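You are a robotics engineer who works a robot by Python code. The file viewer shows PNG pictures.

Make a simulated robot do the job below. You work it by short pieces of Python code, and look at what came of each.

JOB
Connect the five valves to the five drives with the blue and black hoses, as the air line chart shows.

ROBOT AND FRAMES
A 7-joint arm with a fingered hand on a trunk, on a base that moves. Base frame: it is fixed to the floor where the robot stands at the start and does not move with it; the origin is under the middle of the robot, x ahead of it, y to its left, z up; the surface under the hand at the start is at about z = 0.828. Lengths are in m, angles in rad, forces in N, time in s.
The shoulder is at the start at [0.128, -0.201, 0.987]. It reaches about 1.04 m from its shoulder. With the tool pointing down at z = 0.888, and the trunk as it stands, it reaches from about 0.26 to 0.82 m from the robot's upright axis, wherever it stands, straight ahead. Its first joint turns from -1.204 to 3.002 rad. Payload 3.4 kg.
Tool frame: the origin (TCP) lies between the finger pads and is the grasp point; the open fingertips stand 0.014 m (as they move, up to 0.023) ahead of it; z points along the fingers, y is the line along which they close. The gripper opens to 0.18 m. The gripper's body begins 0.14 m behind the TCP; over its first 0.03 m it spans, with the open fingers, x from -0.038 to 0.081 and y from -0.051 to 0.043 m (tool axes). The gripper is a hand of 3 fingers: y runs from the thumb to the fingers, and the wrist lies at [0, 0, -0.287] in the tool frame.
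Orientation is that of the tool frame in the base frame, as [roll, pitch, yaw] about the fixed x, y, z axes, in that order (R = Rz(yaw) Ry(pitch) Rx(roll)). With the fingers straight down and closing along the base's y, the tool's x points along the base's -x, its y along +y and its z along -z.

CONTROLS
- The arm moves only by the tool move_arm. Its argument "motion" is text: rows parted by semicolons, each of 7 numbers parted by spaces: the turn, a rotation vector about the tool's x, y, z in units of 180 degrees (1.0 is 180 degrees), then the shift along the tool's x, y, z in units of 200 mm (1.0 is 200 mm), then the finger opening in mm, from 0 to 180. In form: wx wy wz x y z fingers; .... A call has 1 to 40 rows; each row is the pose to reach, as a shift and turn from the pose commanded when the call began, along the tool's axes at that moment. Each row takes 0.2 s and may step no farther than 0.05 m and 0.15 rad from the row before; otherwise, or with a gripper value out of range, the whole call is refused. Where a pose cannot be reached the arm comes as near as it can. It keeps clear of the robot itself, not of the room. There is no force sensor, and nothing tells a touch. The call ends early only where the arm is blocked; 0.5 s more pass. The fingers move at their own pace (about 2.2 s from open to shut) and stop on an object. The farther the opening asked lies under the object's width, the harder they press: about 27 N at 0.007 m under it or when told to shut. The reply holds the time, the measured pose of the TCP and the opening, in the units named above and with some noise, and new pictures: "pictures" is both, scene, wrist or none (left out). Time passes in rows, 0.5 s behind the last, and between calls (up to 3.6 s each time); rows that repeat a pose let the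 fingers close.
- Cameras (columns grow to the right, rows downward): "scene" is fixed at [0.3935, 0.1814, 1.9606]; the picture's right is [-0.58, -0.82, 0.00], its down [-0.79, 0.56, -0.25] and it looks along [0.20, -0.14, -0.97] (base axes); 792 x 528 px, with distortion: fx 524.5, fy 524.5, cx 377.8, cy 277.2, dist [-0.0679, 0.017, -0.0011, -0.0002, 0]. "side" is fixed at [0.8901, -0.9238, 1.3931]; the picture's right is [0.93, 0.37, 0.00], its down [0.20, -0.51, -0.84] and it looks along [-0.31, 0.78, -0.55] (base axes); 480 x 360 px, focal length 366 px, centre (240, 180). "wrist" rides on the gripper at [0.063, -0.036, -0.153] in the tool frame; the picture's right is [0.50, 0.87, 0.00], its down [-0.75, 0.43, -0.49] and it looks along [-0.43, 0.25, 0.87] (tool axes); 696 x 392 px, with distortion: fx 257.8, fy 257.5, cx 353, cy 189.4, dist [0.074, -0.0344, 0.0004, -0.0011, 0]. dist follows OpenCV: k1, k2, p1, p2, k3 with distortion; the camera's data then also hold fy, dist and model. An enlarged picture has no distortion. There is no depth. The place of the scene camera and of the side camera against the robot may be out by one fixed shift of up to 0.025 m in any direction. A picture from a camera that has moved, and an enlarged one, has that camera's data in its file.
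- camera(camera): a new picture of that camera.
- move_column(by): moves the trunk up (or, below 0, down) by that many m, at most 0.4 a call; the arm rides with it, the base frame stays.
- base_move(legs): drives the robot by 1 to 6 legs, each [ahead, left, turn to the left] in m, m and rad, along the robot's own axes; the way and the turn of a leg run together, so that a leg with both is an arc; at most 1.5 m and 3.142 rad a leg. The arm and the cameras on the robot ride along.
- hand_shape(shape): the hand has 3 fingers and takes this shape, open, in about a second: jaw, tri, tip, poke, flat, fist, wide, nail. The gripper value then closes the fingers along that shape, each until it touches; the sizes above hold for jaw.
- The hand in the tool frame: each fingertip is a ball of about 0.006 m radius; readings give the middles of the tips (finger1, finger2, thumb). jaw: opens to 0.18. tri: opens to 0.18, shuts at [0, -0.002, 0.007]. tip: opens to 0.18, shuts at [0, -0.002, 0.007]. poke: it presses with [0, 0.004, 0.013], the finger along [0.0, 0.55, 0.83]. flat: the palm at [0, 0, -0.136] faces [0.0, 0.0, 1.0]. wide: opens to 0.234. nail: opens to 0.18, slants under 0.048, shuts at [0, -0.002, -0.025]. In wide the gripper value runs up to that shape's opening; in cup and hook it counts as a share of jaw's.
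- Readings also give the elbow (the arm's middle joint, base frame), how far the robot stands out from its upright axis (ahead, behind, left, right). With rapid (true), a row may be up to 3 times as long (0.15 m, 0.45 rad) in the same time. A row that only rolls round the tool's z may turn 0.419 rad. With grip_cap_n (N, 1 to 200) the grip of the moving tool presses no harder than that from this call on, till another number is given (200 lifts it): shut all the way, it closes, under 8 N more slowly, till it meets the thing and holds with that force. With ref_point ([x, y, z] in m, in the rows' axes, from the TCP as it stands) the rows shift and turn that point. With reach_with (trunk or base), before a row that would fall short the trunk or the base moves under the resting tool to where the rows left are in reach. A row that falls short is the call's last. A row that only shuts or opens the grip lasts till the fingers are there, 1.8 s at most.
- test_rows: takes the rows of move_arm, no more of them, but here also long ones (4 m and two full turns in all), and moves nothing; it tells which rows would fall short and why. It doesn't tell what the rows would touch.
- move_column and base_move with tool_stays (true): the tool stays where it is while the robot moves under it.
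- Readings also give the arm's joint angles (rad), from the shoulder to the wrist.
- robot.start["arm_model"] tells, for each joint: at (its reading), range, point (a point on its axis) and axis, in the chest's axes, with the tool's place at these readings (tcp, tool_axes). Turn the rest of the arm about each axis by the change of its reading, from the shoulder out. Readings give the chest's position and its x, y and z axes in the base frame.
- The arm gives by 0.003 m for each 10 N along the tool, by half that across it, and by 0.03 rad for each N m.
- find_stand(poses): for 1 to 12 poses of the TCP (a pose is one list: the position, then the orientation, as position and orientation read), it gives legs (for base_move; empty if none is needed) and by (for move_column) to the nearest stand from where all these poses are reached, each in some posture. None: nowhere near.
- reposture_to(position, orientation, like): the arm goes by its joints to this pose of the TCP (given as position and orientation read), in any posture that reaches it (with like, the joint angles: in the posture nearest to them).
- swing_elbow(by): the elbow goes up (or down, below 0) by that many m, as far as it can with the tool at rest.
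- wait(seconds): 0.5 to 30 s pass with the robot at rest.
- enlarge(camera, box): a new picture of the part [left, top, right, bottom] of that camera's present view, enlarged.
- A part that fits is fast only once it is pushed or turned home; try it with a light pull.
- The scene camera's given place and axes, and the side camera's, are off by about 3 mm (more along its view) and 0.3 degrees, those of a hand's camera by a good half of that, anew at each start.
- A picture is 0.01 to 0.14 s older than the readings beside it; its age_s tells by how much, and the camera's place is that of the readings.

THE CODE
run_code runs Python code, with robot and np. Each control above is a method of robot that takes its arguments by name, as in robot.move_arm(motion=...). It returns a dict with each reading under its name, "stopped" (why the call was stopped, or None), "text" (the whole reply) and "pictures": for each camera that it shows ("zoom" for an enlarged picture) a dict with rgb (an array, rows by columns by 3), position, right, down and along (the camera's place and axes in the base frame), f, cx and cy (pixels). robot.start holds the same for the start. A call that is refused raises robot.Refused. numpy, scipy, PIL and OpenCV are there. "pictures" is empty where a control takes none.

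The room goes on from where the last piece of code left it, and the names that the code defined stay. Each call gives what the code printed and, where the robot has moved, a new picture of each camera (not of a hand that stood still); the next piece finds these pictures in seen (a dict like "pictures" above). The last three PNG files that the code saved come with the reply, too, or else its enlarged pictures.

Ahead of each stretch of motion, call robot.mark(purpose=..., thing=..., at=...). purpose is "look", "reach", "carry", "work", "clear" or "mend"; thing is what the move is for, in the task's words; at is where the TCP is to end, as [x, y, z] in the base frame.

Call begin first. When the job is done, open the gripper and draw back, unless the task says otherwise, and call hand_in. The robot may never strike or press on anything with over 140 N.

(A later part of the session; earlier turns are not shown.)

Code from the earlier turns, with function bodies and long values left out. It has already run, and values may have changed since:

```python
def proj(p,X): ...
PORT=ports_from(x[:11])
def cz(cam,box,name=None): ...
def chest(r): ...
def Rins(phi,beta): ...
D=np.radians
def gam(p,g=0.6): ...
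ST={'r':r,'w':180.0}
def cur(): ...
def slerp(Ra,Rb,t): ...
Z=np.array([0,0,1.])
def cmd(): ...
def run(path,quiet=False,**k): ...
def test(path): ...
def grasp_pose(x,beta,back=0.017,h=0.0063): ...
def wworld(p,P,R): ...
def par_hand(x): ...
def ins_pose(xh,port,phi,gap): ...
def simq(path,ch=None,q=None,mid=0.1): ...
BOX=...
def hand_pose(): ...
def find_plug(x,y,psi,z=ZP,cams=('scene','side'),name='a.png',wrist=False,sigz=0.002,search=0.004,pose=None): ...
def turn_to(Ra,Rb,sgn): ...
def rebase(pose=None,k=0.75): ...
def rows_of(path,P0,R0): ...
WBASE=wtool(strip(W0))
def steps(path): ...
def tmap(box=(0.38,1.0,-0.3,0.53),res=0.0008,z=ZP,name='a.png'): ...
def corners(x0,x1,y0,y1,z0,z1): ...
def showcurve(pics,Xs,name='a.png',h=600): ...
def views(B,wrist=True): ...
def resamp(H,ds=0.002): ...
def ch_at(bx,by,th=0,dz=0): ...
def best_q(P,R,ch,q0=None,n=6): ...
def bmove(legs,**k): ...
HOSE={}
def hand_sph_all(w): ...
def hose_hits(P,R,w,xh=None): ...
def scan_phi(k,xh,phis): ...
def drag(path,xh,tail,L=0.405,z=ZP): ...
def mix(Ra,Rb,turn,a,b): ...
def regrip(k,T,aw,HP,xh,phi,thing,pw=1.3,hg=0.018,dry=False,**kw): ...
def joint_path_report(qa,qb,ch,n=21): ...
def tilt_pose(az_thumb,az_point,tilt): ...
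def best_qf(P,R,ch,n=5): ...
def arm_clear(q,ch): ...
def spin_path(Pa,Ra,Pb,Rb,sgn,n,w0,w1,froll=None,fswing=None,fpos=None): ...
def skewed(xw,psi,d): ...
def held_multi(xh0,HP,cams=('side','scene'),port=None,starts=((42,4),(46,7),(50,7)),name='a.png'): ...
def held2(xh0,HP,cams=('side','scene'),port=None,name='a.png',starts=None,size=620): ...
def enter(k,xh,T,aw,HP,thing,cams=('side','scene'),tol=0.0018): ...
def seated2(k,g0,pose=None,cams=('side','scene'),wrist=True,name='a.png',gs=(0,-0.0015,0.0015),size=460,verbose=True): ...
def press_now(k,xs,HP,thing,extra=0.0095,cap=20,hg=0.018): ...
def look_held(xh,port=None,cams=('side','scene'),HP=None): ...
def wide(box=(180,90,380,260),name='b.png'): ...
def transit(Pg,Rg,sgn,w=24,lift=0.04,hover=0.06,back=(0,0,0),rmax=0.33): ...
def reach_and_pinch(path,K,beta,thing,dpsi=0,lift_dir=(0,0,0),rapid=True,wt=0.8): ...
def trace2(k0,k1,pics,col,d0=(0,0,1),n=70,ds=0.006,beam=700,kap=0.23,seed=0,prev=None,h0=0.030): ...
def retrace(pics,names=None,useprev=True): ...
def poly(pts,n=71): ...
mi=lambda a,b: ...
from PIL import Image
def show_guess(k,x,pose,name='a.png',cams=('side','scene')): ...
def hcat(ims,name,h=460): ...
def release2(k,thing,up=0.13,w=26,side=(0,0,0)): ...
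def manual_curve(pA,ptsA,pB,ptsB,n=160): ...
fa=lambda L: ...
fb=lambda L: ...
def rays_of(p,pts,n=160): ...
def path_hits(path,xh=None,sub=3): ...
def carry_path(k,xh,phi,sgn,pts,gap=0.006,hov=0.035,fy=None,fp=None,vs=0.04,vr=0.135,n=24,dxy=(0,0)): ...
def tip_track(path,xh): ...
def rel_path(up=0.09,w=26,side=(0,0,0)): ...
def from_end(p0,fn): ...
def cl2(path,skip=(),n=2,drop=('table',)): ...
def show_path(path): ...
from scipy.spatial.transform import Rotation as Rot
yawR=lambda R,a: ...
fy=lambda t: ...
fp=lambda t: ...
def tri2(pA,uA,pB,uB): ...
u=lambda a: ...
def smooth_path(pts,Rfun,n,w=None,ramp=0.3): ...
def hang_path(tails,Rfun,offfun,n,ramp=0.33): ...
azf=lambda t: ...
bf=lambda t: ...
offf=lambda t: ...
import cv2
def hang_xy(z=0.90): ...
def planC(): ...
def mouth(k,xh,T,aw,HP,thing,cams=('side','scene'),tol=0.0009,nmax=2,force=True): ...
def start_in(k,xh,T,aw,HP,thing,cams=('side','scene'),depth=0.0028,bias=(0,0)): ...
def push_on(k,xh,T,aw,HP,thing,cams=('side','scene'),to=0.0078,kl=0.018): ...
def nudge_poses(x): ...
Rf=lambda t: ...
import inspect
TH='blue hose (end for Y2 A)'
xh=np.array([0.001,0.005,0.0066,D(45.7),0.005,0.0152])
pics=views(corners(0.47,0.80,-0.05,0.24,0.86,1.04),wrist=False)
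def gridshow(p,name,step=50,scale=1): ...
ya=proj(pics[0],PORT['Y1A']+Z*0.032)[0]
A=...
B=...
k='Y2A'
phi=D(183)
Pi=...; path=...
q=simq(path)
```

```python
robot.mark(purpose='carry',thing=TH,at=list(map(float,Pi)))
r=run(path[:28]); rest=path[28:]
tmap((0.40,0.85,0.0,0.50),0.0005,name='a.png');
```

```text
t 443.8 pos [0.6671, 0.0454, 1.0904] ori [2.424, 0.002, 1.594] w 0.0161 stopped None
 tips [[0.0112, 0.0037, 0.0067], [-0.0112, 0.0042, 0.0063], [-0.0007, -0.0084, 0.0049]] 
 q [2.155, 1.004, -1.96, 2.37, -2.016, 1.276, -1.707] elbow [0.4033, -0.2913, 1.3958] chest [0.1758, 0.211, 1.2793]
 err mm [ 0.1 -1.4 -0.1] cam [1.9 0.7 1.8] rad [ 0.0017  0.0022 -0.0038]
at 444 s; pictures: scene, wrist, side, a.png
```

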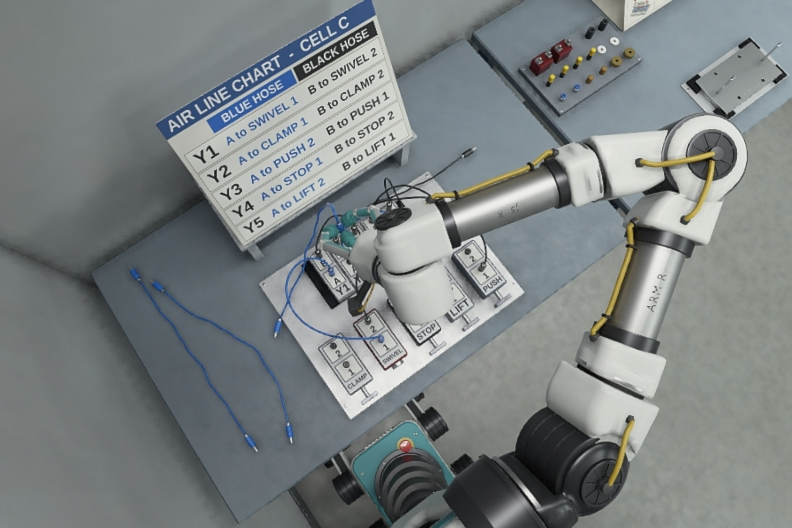

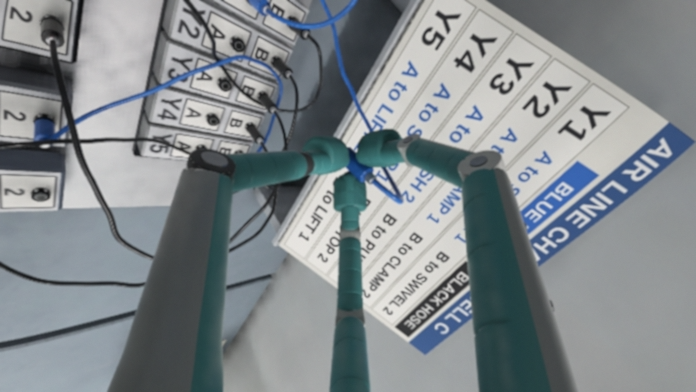

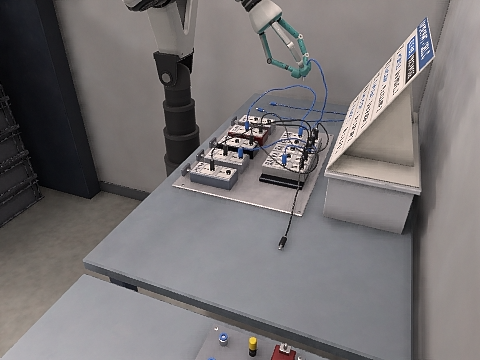

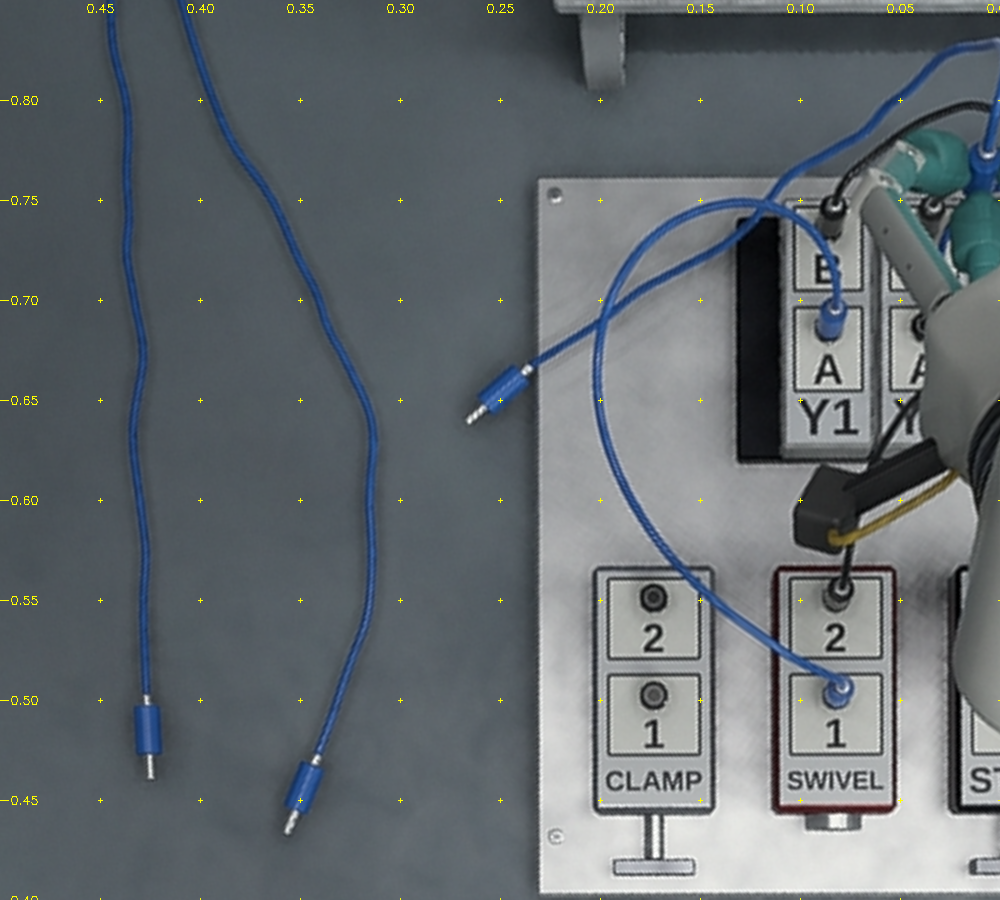

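```python
print(BOX)
KT=find_plug(0.657,0.247,D(131),cams=('scene',),sigz=0.002,name='b.png')
ch=chest(ST['r'])
def pick_report(x,y,psi,betas=(47,54),dps=(0,),hos=True):
    for b in betas:
        for dp in dps:
            Pg_,Rg_=grasp_pose([x,y,D(psi+dp)],D(b)); m,q=best_q(Pg_,Rg_,ch,n=3)
            print((round(x,3),round(y,3),psi),'b',b,'dp',dp,cl2([(Pg_,Rg_,24)],n=3),'arm',arm_clear(q,ch),'q',round(float(m),2),hose_hits(Pg_,Rg_,24) if hos else '')
for psi in (110,131,150,170,190): pick_report(KT[0],KT[1],psi)
```

```text
{'table': ((0.365, -0.535, 0.79), (1.0, 0.53, 0.82)), 'table2': ((0.39, -1.4, 0.79), (1.0, -0.55, 0.84)), 'board': ((0.404, -0.237, 0.82), (0.761, 0.231, 0.828)), 'valves': ((0.612, -0.118, 0.82), (0.737, 0.113, 0.87)), 'vbase': ((0.618, -0.138, 0.82), (0.737, 0.132, 0.842)), 'stand': ((0.795, -0.215, 0.82), (0.99, 0.212, 0.955)), 'wall': ((1.02, -2, 0), (2, 2, 3)), 'wallL': ((-1, 0.585, 0), (2, 2, 3)), 'CLAMP': ((0.445, np.float64(0.14210855696905844), 0.82), (0.563, np.float64(0.20410855696905844), 0.862)), 'SWIVEL': ((0.445, np.float64(0.05400949070270153), 0.82), (0.563, np.float64(0.11600949070270153), 0.862)), 'STOP': ((0.445, np.float64(-0.03408957556365536), 0.82), (0.563, np.float64(0.027910424436344637), 0.862)), 'LIFT': ((0.445, np.float64(-0.12218864183001227), 0.82), (0.563, np.float64(-0.06018864183001227), 0.862)), 'PUSH': ((0.445, np.float64(-0.21028770809636915), 0.82), (0.563, np.float64(-0.14828770809636915), 0.862))}
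plug [0.6558 0.2487 0.8238] psi 131.0 pitch -1.4 [(99, 81)]
(np.float64(0.656), np.float64(0.249), 110) b 47 dp 0 [('board', -6), ('Y1A', 19), ('vbase', 31)] arm 0.037 q 0.91 {'p': (-19, 'body')}
(np.float64(0.656), np.float64(0.249), 110) b 54 dp 0 [('board', -5), ('Y1A', 39), ('vbase', 40)] arm 0.055 q 0.92 {'p': (-15, 'body')}
(np.float64(0.656), np.float64(0.249), 131) b 47 dp 0 [('chart', -15), ('board', -7), ('stand', 2)] arm -0.015 q 0.63 {}
(np.float64(0.656), np.float64(0.249), 131) b 54 dp 0 [('board', -6), ('chart', 12), ('stand', 26)] arm 0.01 q 0.67 {}
(np.float64(0.656), np.float64(0.249), 150) b 47 dp 0 [('chart', -52), ('board', -8), ('stand', -3)] arm -0.049 q 0.38 {}
(np.float64(0.656), np.float64(0.249), 150) b 54 dp 0 [('chart', -19), ('board', -8), ('stand', 11)] arm -0.02 q 0.49 {}
(np.float64(0.656), np.float64(0.249), 170) b 47 dp 0 [('chart', -68), ('board', -7), ('stand', -4)] arm -0.067 q 0.14 {}
(np.float64(0.656), np.float64(0.249), 170) b 54 dp 0 [('chart', -36), ('board', -7), ('stand', 15)] arm -0.036 q 0.31 {}
(np.float64(0.656), np.float64(0.249), 190) b 47 dp 0 [('board', -6), ('chart', 2), ('stand', 12)] arm -0.012 q -0.63 {}
(np.float64(0.656), np.float64(0.249), 190) b 54 dp 0 [('board', -5), ('chart', 5), ('stand', 18)] arm -0.008 q 0.17 {}
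at 444 s; pictures: b.png
```

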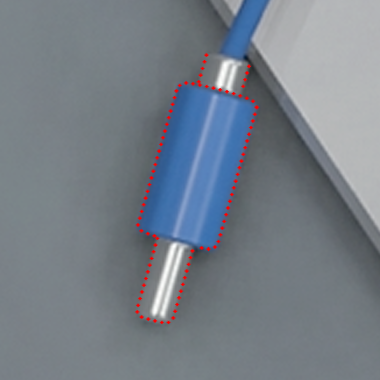

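```python
pics=views(corners(0.47,0.80,-0.25,0.05,0.86,1.04),wrist=True)
showcurve(pics[1:],[HOSE['k4'],HOSE['k3'],HOSE['k2'],HOSE['b1'],HOSE['k1']],h=600)
print(np.round(resamp(HOSE['k4'],0.03),3))
scan_phi('PUSH2',xh,[90,110,130,150,180,210,230,250,270,290,310,330])
```

```text
[[ 0.5   -0.18   0.904]
 [ 0.508 -0.182  0.931]
 [ 0.528 -0.19   0.952]
 [ 0.551 -0.192  0.97 ]
 [ 0.577 -0.186  0.986]
 [ 0.601 -0.176  0.999]
 [ 0.625 -0.161  1.009]
 [ 0.648 -0.142  1.011]
 [ 0.668 -0.12   1.009]
 [ 0.685 -0.096  1.004]
 [ 0.7   -0.071  0.995]
 [ 0.712 -0.047  0.982]
 [ 0.72  -0.028  0.96 ]
 [ 0.722 -0.013  0.935]]
90 [('LIFT2', -13), ('PUSH1', 6)] slant {'b1': (-2, 'thm'), 'k2': (-5, 'thp'), 'k3': (-6, 'f1p'), 'k4': (3, 'f2m')} hover {'k2': (-7, 'thp'), 'k3': (-3, 'f1p'), 'k4': (3, 'f2m')} upright {} q 0.18
110 [('LIFT1', -1), ('PUSH1', 7)] slant {'k2': (-7, 'thp'), 'k4': (-6, 'f2m')} hover {'k2': (-5, 'thp'), 'k4': (-7, 'f2m')} upright {'k4': (-3, 'f1p')} q 0.19
130 [('LIFT1', 6), ('PUSH1', 15)] slant {'k4': (-1, 'f2m')} hover {'k4': (-1, 'f2m')} upright {'k4': (-1, 'f1p')} q 0.04
150 [('PUSH1', 10), ('LIFT', 26)] slant {} hover {} upright {} q -2.44
180 [('PUSH1', -13), ('board', 38)] slant {} hover {'k4': (-7, 'thm')} upright {'k4': (-7, 'thm')} q 0.08
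210 [('PUSH1', 11), ('board', 38)] slant {} hover {} upright {} q -9.0
230 [('PUSH1', 15), ('board', 38)] slant {'k4': (3, 'f1m')} hover {} upright {'k4': (-3, 'f2p')} q -9.0
250 [('PUSH1', 8), ('board', 38)] slant {'k4': (-8, 'f1m')} hover {'k4': (-2, 'f1m')} upright {'k4': (-1, 'f2p')} q 0.8
270 [('PUSH1', 7), ('board', 38)] slant {'k4': (3, 'f1m')} hover {'k4': (-5, 'f1m')} upright {} q 0.79
290 [('PUSH1', 13), ('board', 38)] slant {} hover {} upright {'k4': (-2, 'f1m')} q 0.48
310 [('PUSH1', 21), ('board', 38)] slant {} hover {} upright {'k4': (0, 'f1m')} q 0.28
330 [('PUSH1', 26), ('board', 38)] slant {} hover {} upright {} q 0.17
at 444 s; pictures: a.png
```

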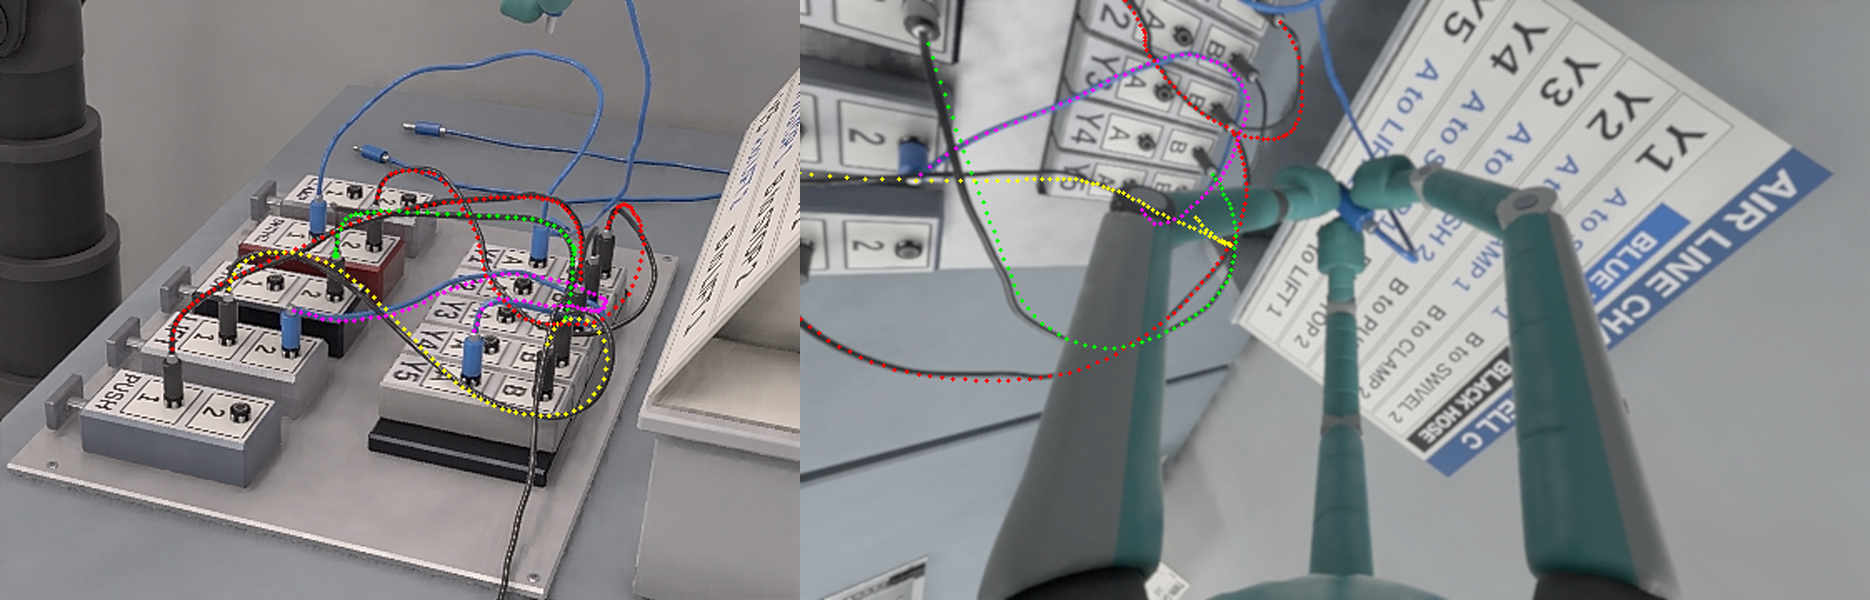

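```python
tg={'PUSH2 145':ins_pose(xh,PORT['PUSH2'],D(145),-0.007),'PUSH2 up':(PORT['PUSH2']+Z*0.025,Rins(D(150),0)),'STOP1 130':ins_pose(xh,PORT['STOP1'],D(130),-0.007),'STOP1 150':ins_pose(xh,PORT['STOP1'],D(150),-0.007),'Y2A':ins_pose(xh,PORT['Y2A'],D(183),-0.007),'Y4A':ins_pose(xh,PORT['Y4A'],D(170),-0.007),'CL1 150':ins_pose(xh,PORT['CLAMP1'],D(150),-0.007),'CL1 120':ins_pose(xh,PORT['CLAMP1'],D(120),-0.007),'b5far':grasp_pose([0.945,0.448,0],D(47)),'Qnear':grasp_pose([0.456,0.349,D(160)],D(47)),'Rtail':grasp_pose([0.56,-0.45,D(270)],D(47)),'k5':grasp_pose([0.7445,-0.342,D(278)],D(54))}
print(list(tg))
for bx,by in [(0.1665,0.217),(0.12,0.217),(0.09,0.217),(0.06,0.217),(0.09,0.15),(0.06,0.1)]:
    ch_=ch_at(bx,by) if len(inspect.signature(ch_at).parameters)>=2 else None
    print((bx,by),[round(float(best_q(P_,R_,ch_,n=3)[0]),2) for P_,R_ in tg.values()])
```

```text
['PUSH2 145', 'PUSH2 up', 'STOP1 130', 'STOP1 150', 'Y2A', 'Y4A', 'CL1 150', 'CL1 120', 'b5far', 'Qnear', 'Rtail', 'k5']
(0.1665, 0.217) [-1.69, 0.56, 0.16, -1.04, 0.11, 0.11, 0.15, 0.18, -0.65, 0.63, 0.44, 0.61]
(0.12, 0.217) [0.06, 0.62, 0.25, 0.04, 0.17, 0.17, 0.25, 0.23, -3.24, 0.57, 0.47, 0.65]
(0.09, 0.217) [0.12, 0.61, 0.28, 0.09, 0.21, 0.21, 0.31, 0.26, -5.1, 0.49, 0.5, 0.72]
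(0.06, 0.217) [0.15, 0.61, 0.29, 0.15, 0.25, 0.24, 0.33, 0.28, -7.08, 0.47, 0.5, 0.7]
(0.09, 0.15) [0.13, 0.61, 0.31, 0.2, 0.22, 0.23, 0.19, 0.13, -8.76, 0.39, 0.46, 0.63]
(0.06, 0.1) [0.25, 0.61, 0.31, 0.34, 0.29, 0.3, 0.14, 0.05, -13.46, 0.15, 0.42, 0.63]
at 444 s; pictures: none, as the robot has not moved
```

```python
TH='blue hose (end for PUSH 2)'
Rc=cmd()[1]
Pi,Ri=ins_pose(xh,PORT['PUSH2'],D(147),0.006)
path=smooth_path([(0.675,0.15,1.125),(0.665,0.235,1.19),(0.655,0.25,1.29),(0.65,0.235,1.41)],lambda t:Rc,16,ramp=0.25)
print(steps(path).max(0),cl2(path,n=3)); path_hits(path,xh); print(test(path))
robot.mark(purpose='carry',thing=TH,at=list(map(float,Pi)))
ST['bad']=False
r=run(path)
Image.fromarray(gam(cz('side',[200,0,400,150]),0.8)).save('a.png')
```

```text
[0.0382 0.     0.    ] [('Y1A', 165), ('chart', 169), ('Y2B', 170)]
hose hits: []
16 rows: every row is in reach

every row is in reach
fingertips at the last pose, as now bent (base frame): [[0.657, 0.247, 1.408], [0.658, 0.225, 1.409], [0.647, 0.235, 1.401]]
t 447.7 pos [0.6493, 0.2347, 1.4099] ori [2.424, 0.004, 1.599] w 0.0158 stopped None
 tips [[0.0102, 0.0047, 0.0059], [-0.01, 0.0049, 0.0062], [-0.0007, -0.0084, 0.0049]] 
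 q [2.457, 0.433, -1.531, 1.698, -1.424, 1.646, -1.887] elbow [0.4291, -0.1152, 1.5555] chest [0.1775, 0.2138, 1.2788]
 err mm [-0.7 -0.3 -0.1] cam [ 1.3 -1.   1.1] rad [-0.0003  0.0022  0.0012]
at 448 s; pictures: scene, wrist, side, a.png
```

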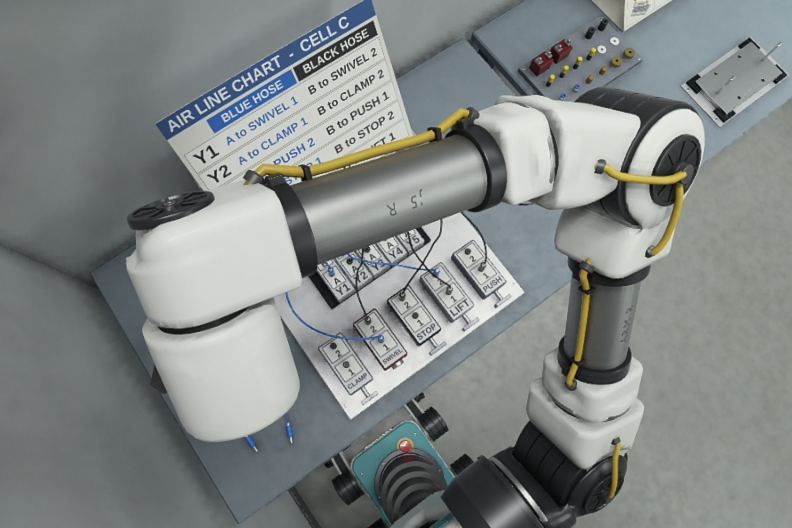

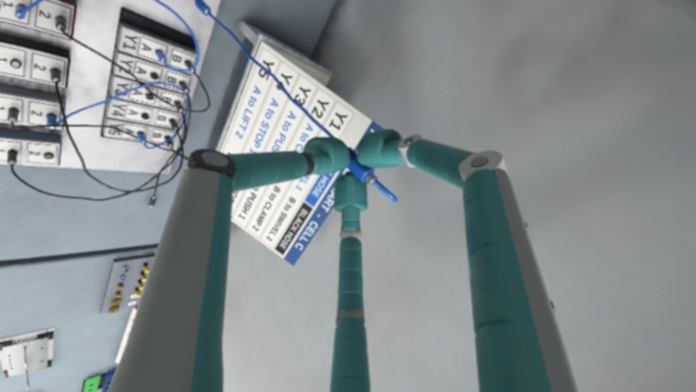

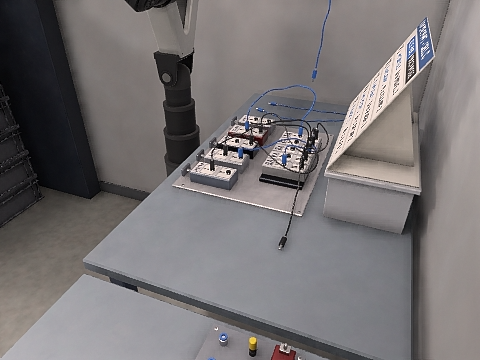

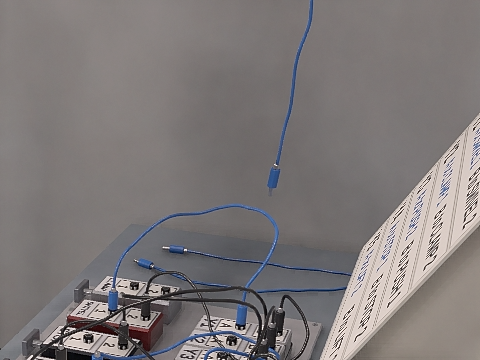

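```python
P,R=hand_pose()
pa=cz('side',[200,0,400,150]); 
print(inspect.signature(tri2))
pw=wworld(WBASE,P,R)
def tri_px(pa,ua,pb,ub):
    from scipy.optimize import least_squares
    o=least_squares(lambda X:np.r_[proj(pa,X)[0]-ua,proj(pb,X)[0]-ub],[0.7,0.2,1.0]); return o.x,o.fun
print(tri_px(pa,np.array([273,178]),pw,np.array([203,7])))
r=bmove([[-0.075,0,0]])
```

```text
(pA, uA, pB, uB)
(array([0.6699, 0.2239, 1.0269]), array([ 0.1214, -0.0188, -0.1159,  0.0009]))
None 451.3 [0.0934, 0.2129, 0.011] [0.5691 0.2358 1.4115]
at 451 s; pictures: scene, wrist, side, 1810_zoom.png
```

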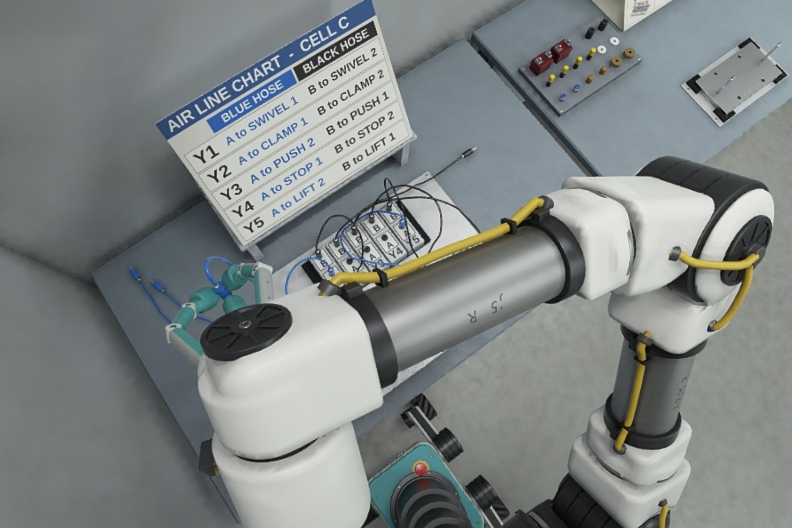

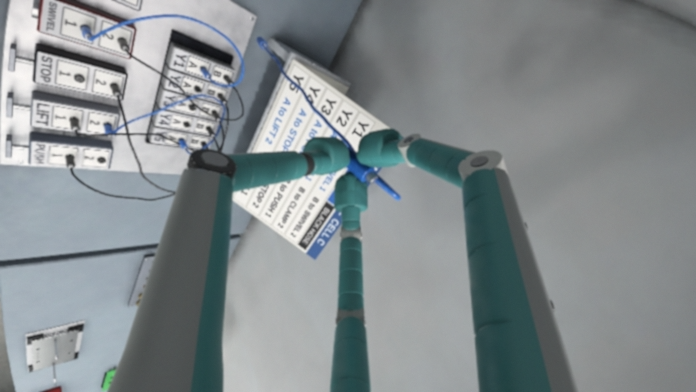

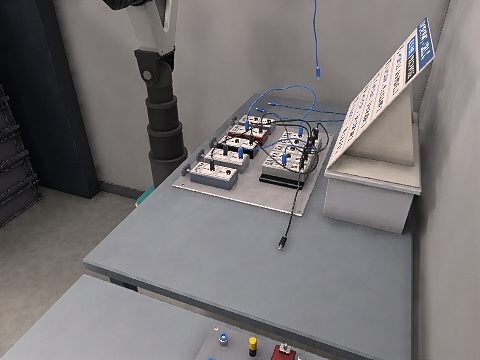

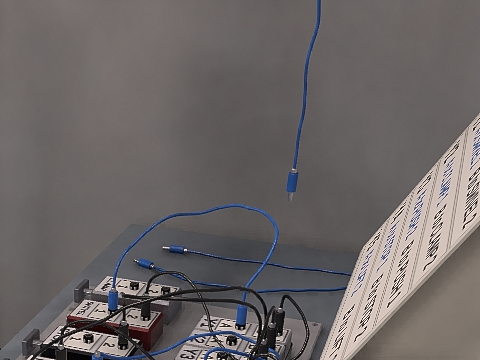

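```python
rebase(k=0.85)
k='PUSH2'
def hose_min(P,R,w,xh):
    S,rr=hand_sph_all(w); X=S@R.T+P
    if xh is not None:
        C,a=par_hand(xh); Q=np.array([C+a*s for s in np.linspace(0.011,-0.028,9)]); X=np.vstack([X,Q@R.T+P]); rr=np.r_[rr,[0.003,0.003,0.0064,0.0064,0.0064,0.0064,0.0064,0.0064,0.003]]
    return min((np.linalg.norm(X[:,None]-resamp(H,0.004)[None],axis=2)-rr[:,None]-0.0018).min() for H in HOSE.values())
for ph in (140,147,155):
    Pi,Ri=ins_pose(xh,PORT[k],D(ph),0.006); best=[]
    for dx in (-0.02,-0.01,0,0.01,0.02):
        for dy in (0,0.01,0.02,0.03):
            o=np.array([dx,dy,0]); pts=[Pi+o*min(1,h/0.05)+Z*h for h in (0,0.015,0.03,0.05,0.065,0.08,0.095,0.11,0.13)]
            best.append((round(1000*min(hose_min(p,Ri,9,xh) for p in pts),1),dx,dy,cl2([(p,Ri,9) for p in pts],skip=(k,),n=1)))
    print(ph,sorted(best)[::-1][:4],round(float(best_q(Pi,Ri,chest(ST['r']),n=4)[0]),2))
```

```text
140 [(np.float64(-3.4), 0, 0.02, [('PUSH1', 17)]), (np.float64(-3.6), 0.01, 0.02, [('PUSH1', 17)]), (np.float64(-3.6), -0.01, 0.02, [('PUSH1', 17)]), (np.float64(-3.9), 0.02, 0.02, [('PUSH1', 17)])] 0.16
147 [(np.float64(-1.6), -0.02, 0.02, [('PUSH1', 12)]), (np.float64(-2.2), -0.01, 0.02, [('PUSH1', 12)]), (np.float64(-2.9), -0.02, 0, [('PUSH1', 12)]), (np.float64(-3.3), 0, 0.02, [('PUSH1', 12)])] 0.13
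155 [(np.float64(-0.7), 0, 0.03, [('PUSH1', 6)]), (np.float64(-0.7), -0.01, 0.03, [('PUSH1', 6)]), (np.float64(-1.1), -0.02, 0.03, [('PUSH1', 6)]), (np.float64(-1.4), -0.02, 0, [('PUSH1', 6)])] 0.11
at 451 s; pictures: none, as the robot has not moved
```

```python
phi=D(147); Pi,Ri=ins_pose(xh,PORT[k],phi,0.006); print(Pi)
Rc=cmd()[1]; turn=turn_to(Rc,Ri,0)
top=Pi+np.array([-0.015,0.018,0.165])
p1=smooth_path([(0.555,0.12,1.455),(0.535,-0.1,1.465),(0.53,-0.30,1.42),(0.53,-0.42,1.32),(0.53,-0.44,1.235)],lambda t:mix(Rc,Ri,turn,min(1,t/0.8),min(1,t/0.8)),26,ramp=0.25)
print(steps(p1).max(0),cl2(p1,n=3)); print(test(p1)); q=simq(p1); print(np.round(q[::5],2)); show_path(p1[::3])
```

```text
[ 0.5381 -0.1755  0.9057]
[0.0438 0.0393 0.0282] [('wallL', 270), ('chart', 358), ('wall', 369)]
26 rows: would fall short: row 15, 16, 17, 18, 19, 20, 21, 22 (row 15: joint 1, 6 at its end (1 is at the shoulder); short by 0.04 m and 0.035 rad; another posture of the arm reaches the last pose; with reach_with the robot looks for a place from which the rows are in reach)

would fall short: row 15, 16, 17, 18, 19, 20, 21, 22 (row 15: joint 1, 6 at its end (1 is at the shoulder); short by 0.04 m and 0.035 rad; another posture of the arm reaches the last pose; with reach_with the robot looks for a place from which the rows are in reach)
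fingertips at the last pose, as now bent (base frame): [[0.479, -0.434, 1.234], [0.468, -0.452, 1.235], [0.465, -0.438, 1.226]]
[[ 2.38  0.42 -1.58  1.55 -1.49  1.59 -2.03  0.    0.37 -0.11  1.54]
 [ 2.51  0.59 -1.56  1.7  -1.42  1.73 -1.97  0.    0.31 -0.17  1.55]
 [ 2.62  0.98 -1.58  1.79 -1.49  1.91 -2.14  0.    0.24 -0.28  1.49]
 [ 2.56  1.34 -1.52  1.76 -1.78  1.98 -2.46  0.    0.18 -0.35  1.38]
 [ 1.98  1.7  -1.17  1.77 -1.93  1.68 -2.67  0.    0.09 -0.37  1.28]
 [ 1.42  1.89 -0.97  1.83 -1.82  1.31 -2.59  0.    0.03 -0.36  1.31]]
0 [0.636 0.232 1.412] az 181 tilt 41 9.0
1 [0.605 0.197 1.428] az 179 tilt 42 9.0
2 [0.552 0.112 1.457] az 173 tilt 42 9.0
3 [ 0.534 -0.011  1.468] az 167 tilt 43 9.0
4 [ 0.535 -0.14   1.461] az 160 tilt 44 9.0
5 [ 0.531 -0.262  1.435] az 153 tilt 45 9.0
6 [ 0.53  -0.376  1.374] az 147 tilt 46 9.0
7 [ 0.53  -0.431  1.287] az 147 tilt 46 9.0
8 [ 0.53  -0.44   1.238] az 147 tilt 46 9.0
at 455 s; pictures: scene, wrist, side
```

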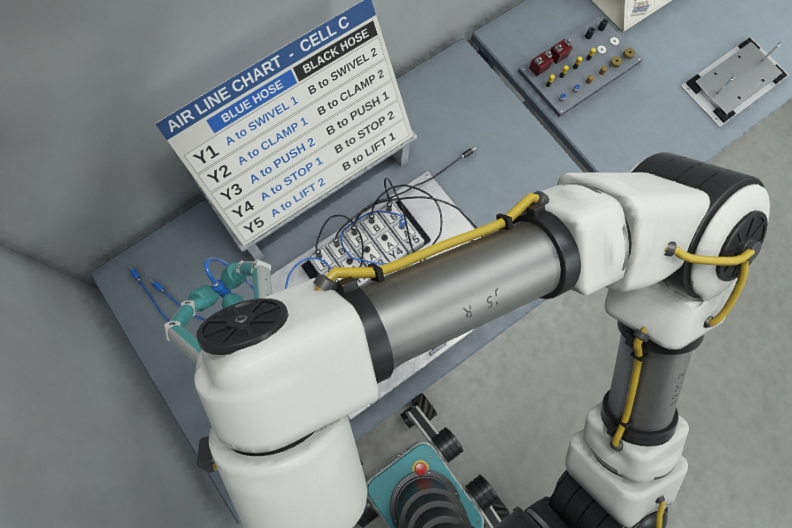

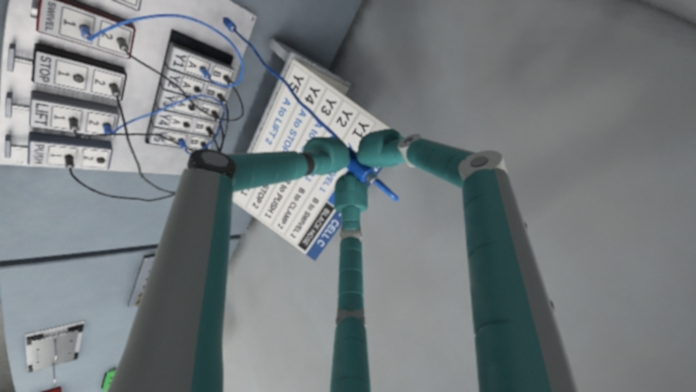

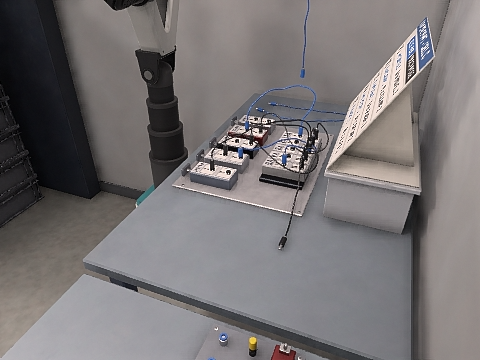

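```python
print(cmd()[0], cur()[0])
r=robot.camera(camera='wrist'); print(r.keys() if isinstance(r,dict) else r); print(r['pictures']['wrist']['position'])
```

```text
[0.6381 0.2346 1.4105] [0.5691 0.2358 1.4115]
dict_keys(['stopped', 'text', 'taken', 'pictures'])
[0.4451 0.2956 1.5019]
at 455 s; pictures: none, as the robot has not moved
```

```python
P,R=cur(); ST['cmd']=(P,R); Rc=R
def mk(phm,xm):
    Rm=ins_pose(xh,PORT[k],D(phm),0.006)[1]; tn=turn_to(Rc,Rm,0)
    p1=smooth_path([(xm+0.02,0.12,1.45),(xm+0.01,-0.1,1.458),(xm,-0.31,1.42),(xm-0.005,-0.45,1.32),(xm-0.005,-0.475,1.235)],lambda t:mix(Rc,Rm,tn,min(1,t/0.8)*0.5,min(1,t/0.8)),27,ramp=0.25)
    return p1
for phm,xm in ((183,0.53),(195,0.53),(183,0.56)):
    p1=mk(phm,xm); q=simq(p1); print(phm,xm,np.round(q[:,:7].max(0),2),np.round(q[:,:7].min(0),2),q[:,7].max())
p1=mk(183,0.53); print(steps(p1).max(0)); print(test(p1))
```

```text
183 0.53 [ 2.65  2.03 -0.58  1.8  -1.38  1.89 -1.9 ] [ 1.05  0.45 -1.63  1.61 -1.65  0.94 -2.97] 0.12721163584672826
195 0.53 [ 2.49  1.98 -0.18  1.82 -1.37  1.98 -1.9 ] [ 0.72  0.45 -1.53  1.62 -1.74  0.99 -2.97] 0.2547524790633737
183 0.56 [ 2.94  1.98 -0.27  1.74 -1.42  1.82 -1.9 ] [ 0.83  0.45 -2.01  1.57 -1.67  1.   -2.97] 0.12639008593102286
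[0.0425 0.0025 0.0024]
27 rows: would fall short: row 17, 18, 19, 20, 21, 22, 23, 24, 25, 26, 27 (row 17: joint 7 at its end (1 is at the shoulder); short by 0.032 m and 0.017 rad; another posture of the arm reaches the last pose; with reach_with the robot looks for a place from which the rows are in reach)

would fall short: row 17, 18, 19, 20, 21, 22, 23, 24, 25, 26, 27 (row 17: joint 7 at its end (1 is at the shoulder); short by 0.032 m and 0.017 rad; another posture of the arm reaches the last pose; with reach_with the robot looks for a place from which the rows are in reach)
fingertips at the last pose, as now bent (base frame): [[0.536, -0.464, 1.235], [0.537, -0.485, 1.235], [0.526, -0.476, 1.226]]
at 455 s; pictures: scene, wrist, side
```

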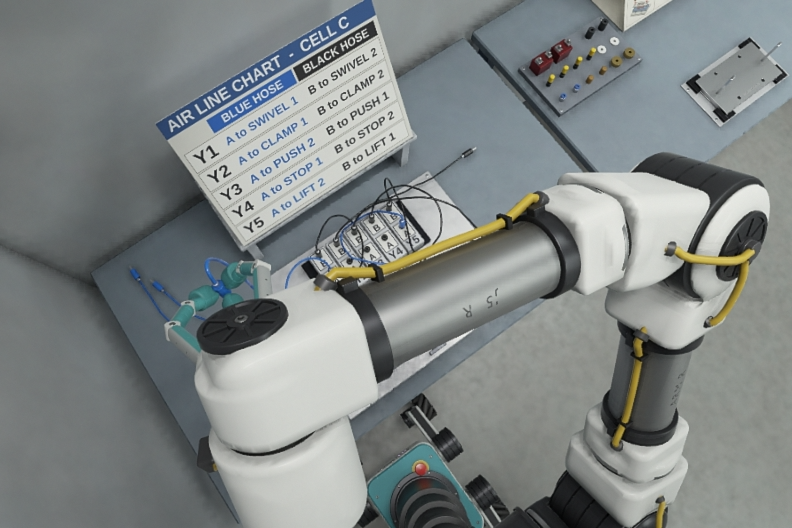

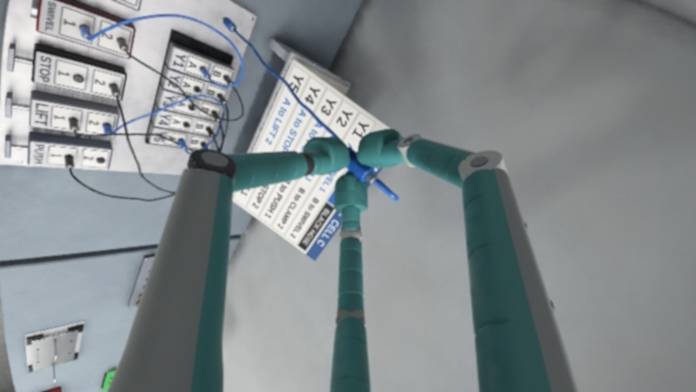

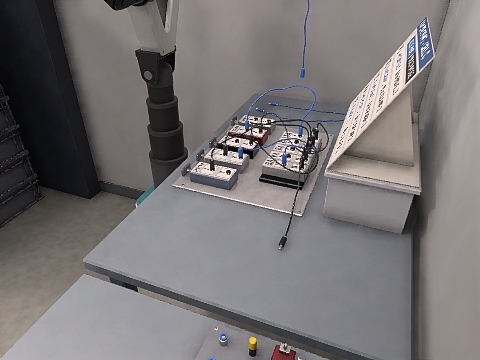

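```python
def mk(roll,xm,dp=0):
    Rm=Rot.from_rotvec([0,-dp,0]).as_matrix()@Rc@Rot.from_rotvec([0,0,roll]).as_matrix()
    p1=smooth_path([(xm+0.02,0.12,1.45),(xm+0.01,-0.1,1.458),(xm,-0.31,1.42),(xm,-0.435,1.32),(xm,-0.455,1.235)],lambda t:slerp(Rc,Rm,min(1,t/0.7)),27,ramp=0.25)
    return p1,Rm
for roll,dp in ((0.6,0),(0.8,0),(0.8,0.1),(1.0,0.1)):
    p1,Rm=mk(roll,0.54,dp); q=simq(p1); C,a=par_hand(xh); print(roll,dp,np.round(q[:,:7].max(0),2),np.round(q[:,:7].min(0),2),round(q[:,7].max(),3),np.round(Rm@a,2))
p1,Rm=mk(0.8,0.54,0.05); print(steps(p1).max(0)); print(test(p1))
```

```text
0.6 0 [ 2.51  1.81 -1.14  1.76 -1.39  1.88 -1.9 ] [ 1.72  0.45 -1.54  1.35 -1.6   1.36 -2.95] 0.0 [ 0.01  0.41 -0.91]
0.8 0 [ 2.51  1.81 -1.14  1.76 -1.38  1.88 -1.9 ] [ 1.71  0.45 -1.54  1.35 -1.6   1.36 -2.75] 0.0 [ 0.07  0.52 -0.85]
0.8 0.1 [ 2.5   1.88 -1.08  1.8  -1.32  1.81 -1.9 ] [ 1.75  0.45 -1.54  1.43 -1.56  1.23 -2.78] 0.0 [ 0.16  0.52 -0.84]
1.0 0.1 [ 2.51  1.89 -1.08  1.79 -1.32  1.81 -1.88] [ 1.73  0.45 -1.54  1.43 -1.56  1.22 -2.58] 0.0 [ 0.23  0.61 -0.76]
[0.0417 0.0565 0.0036]
27 rows: every row is in reach

every row is in reach
fingertips at the last pose, as now bent (base frame): [[0.556, -0.451, 1.239], [0.546, -0.466, 1.229], [0.542, -0.449, 1.228]]
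at 455 s; pictures: scene, wrist, side
```

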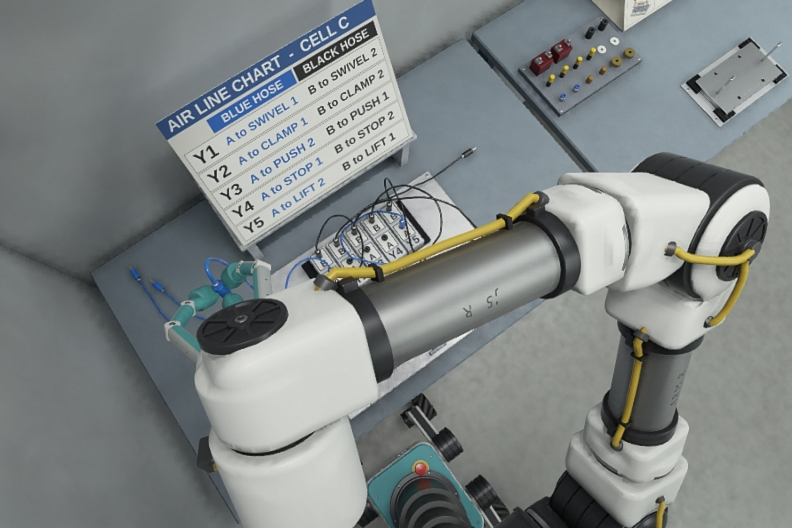

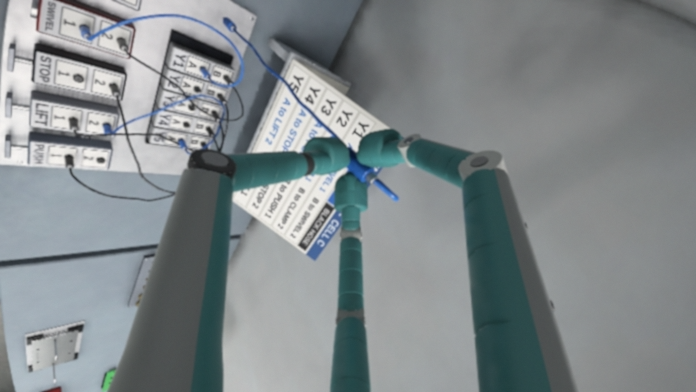

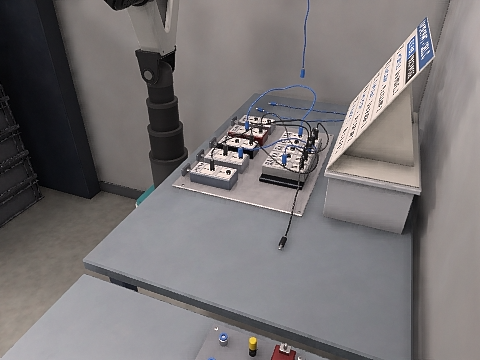

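```python
Rm=Rot.from_rotvec([0,-0.05,0]).as_matrix()@Rc@Rot.from_rotvec([0,0,0.75]).as_matrix()
p1=smooth_path([(0.568,0.12,1.455),(0.566,-0.07,1.475),(0.565,-0.26,1.44),(0.565,-0.365,1.35),(0.565,-0.385,1.262)],lambda t:slerp(Rc,Rm,min(1,t/0.75)),26,ramp=0.27)
print(steps(p1).max(0)); t_=robot.test_rows(motion=rows_of(p1,*cmd())); print(t_['text'][:200])
if 'every row is in reach' in t_['text']:
    robot.mark(purpose='carry',thing=TH,at=list(map(float,Pi)))
    r=run(p1)
    Image.fromarray(gam(cz('side',[120,100,400,310]),0.8)).save('a.png')
```

```text
[0.0405 0.0527 0.0036]
every row is in reach
fingertips at the last pose, as now bent (base frame): [[0.581, -0.38, 1.266], [0.571, -0.396, 1.256], [0.567, -0.379, 1.254]]
t 461.3 pos [0.5695, -0.387, 1.2626] ori [2.52, -0.485, 1.013] w 0.0105 stopped None
 tips [[0.0095, 0.0059, 0.0072], [-0.0098, 0.0047, 0.007], [0.0001, -0.0108, 0.0065]] 
 q [2.395, 1.773, -1.676, 1.632, -1.581, 1.499, -2.557] elbow [0.0944, -0.3666, 1.2439] chest [0.0992, 0.2097, 1.28]
 err mm [ 4.5 -2.   0.6] cam [ 4.3 -0.1 -0.6] rad [-0.0056  0.0043 -0.0015]
at 461 s; pictures: scene, wrist, side, a.png
```

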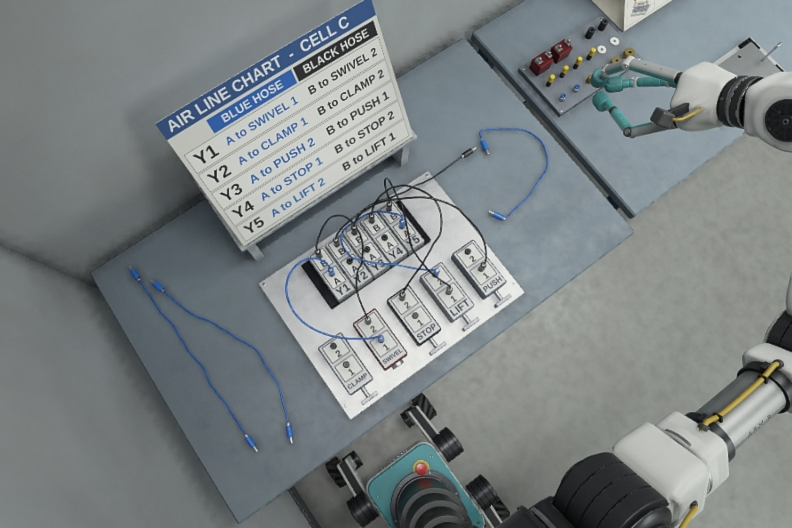

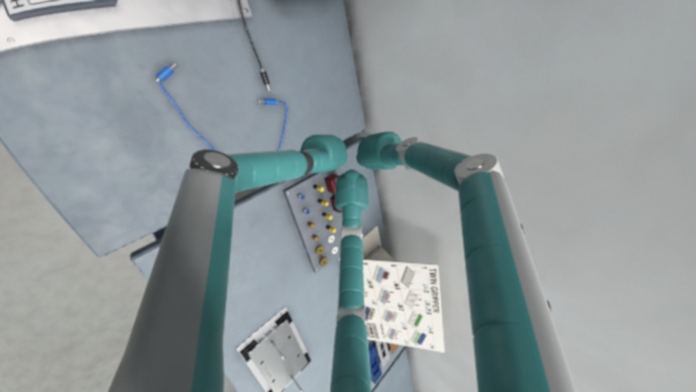

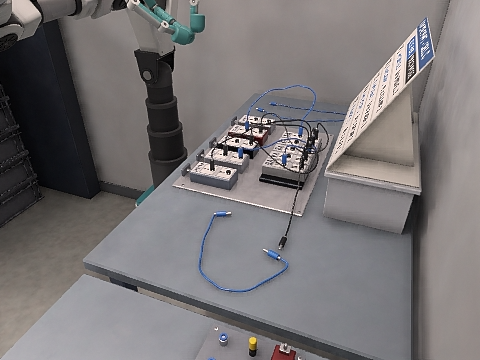

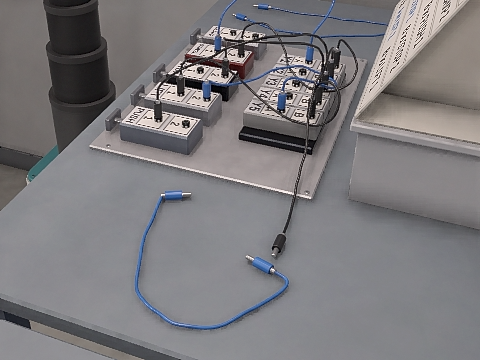

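```python
tmap((0.40,0.90,-0.58,-0.10),0.0005,name='a.png');
Image.fromarray(gam(cz('scene',[500,0,792,150]),0.8)).save('b.png')
Image.fromarray(robot.start['pictures']['scene']['rgb'][0:150,500:792]).resize((792,407)).save('c.png')
```

```text
at 461 s; pictures: a.png, b.png, c.png
```

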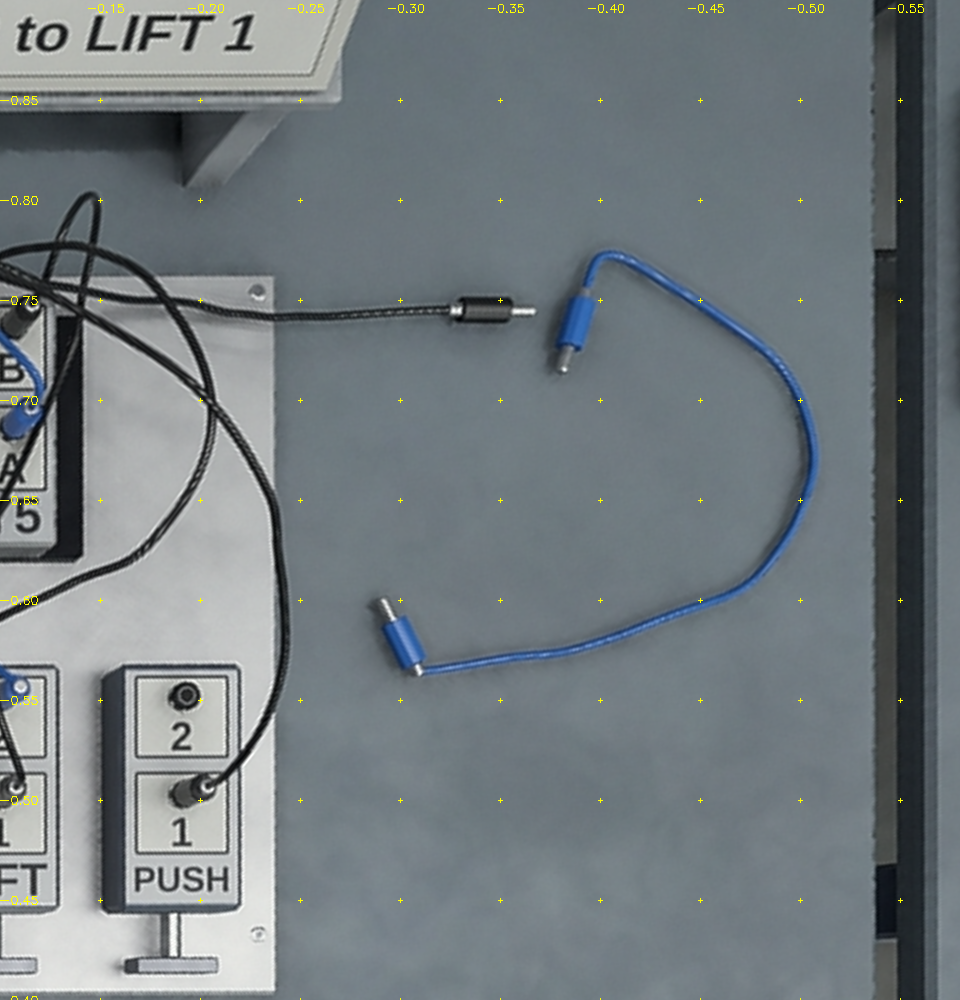

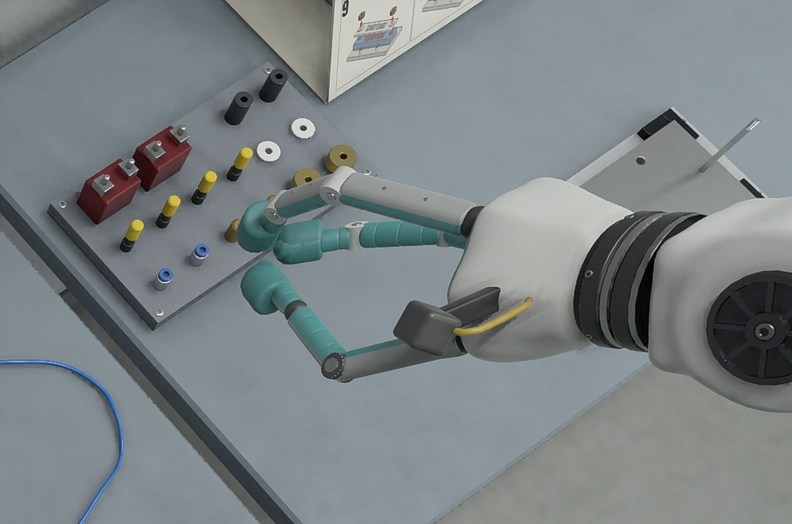

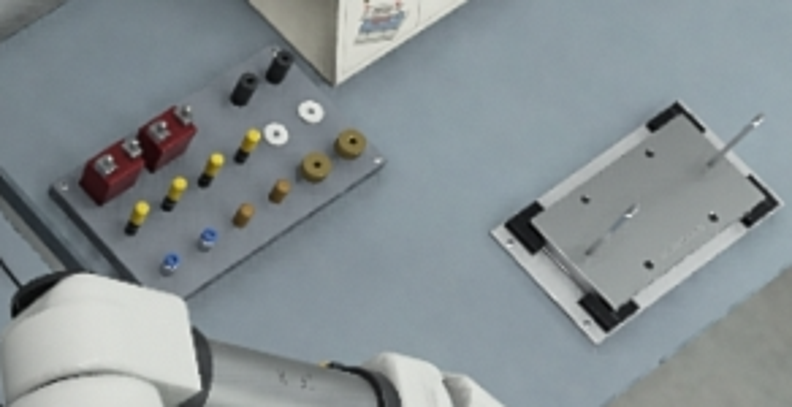

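```python
KA=find_plug(0.578,-0.302,D(25),name='a.png',sigz=0.001)
KB=find_plug(0.738,-0.387,D(168),name='b.png',sigz=0.001)
rebase(k=0.9)
Pg,Rg=grasp_pose([KA[0],KA[1],KA[3]],D(47)); print(Pg)
p1=transit(Pg,Rg,+1,lift=0.0,hover=0.06)
print(cl2(p1,n=3),cl2([(Pg,Rg,24)],n=3)); path_hits(p1); q=simq(p1); print(np.round(q[[0,len(q)//2,-1]],2)); print(robot.test_rows(motion=rows_of(p1,*cmd()))['text'][:300])
```

```text
plug [ 0.5786 -0.3019  0.826 ] psi 26.6 pitch 0.2 [(100, 77), (98, 85)]
plug [ 0.7375 -0.3875  0.8266] psi 163.2 pitch 0.1 [(96, 82), (92, 85)]
[ 0.5747 -0.3039  0.8361]
roll 2.08 steps [0.0381 0.2257 0.0328]
[('board', 52), ('PUSH', 72), ('PUSH1', 98)] [('board', 40), ('PUSH', 66), ('PUSH1', 94)]
hose hits: []
[[ 2.19  1.78 -1.56  1.62 -1.53  1.42 -2.51  0.    0.08 -0.37  1.25]
 [ 1.48  1.88 -1.76  1.71 -1.02  0.68 -1.43  0.    0.03 -0.36  1.28]
 [ 0.99  1.7  -1.8   1.68 -0.18  0.32 -1.75  0.    0.1  -0.37  1.28]]
every row is in reach
fingertips at the last pose, as now bent (base frame): [[0.57, -0.315, 0.848], [0.562, -0.299, 0.848], [0.576, -0.302, 0.859]]
at 461 s; pictures: scene, wrist, side, a.png, b.png
```

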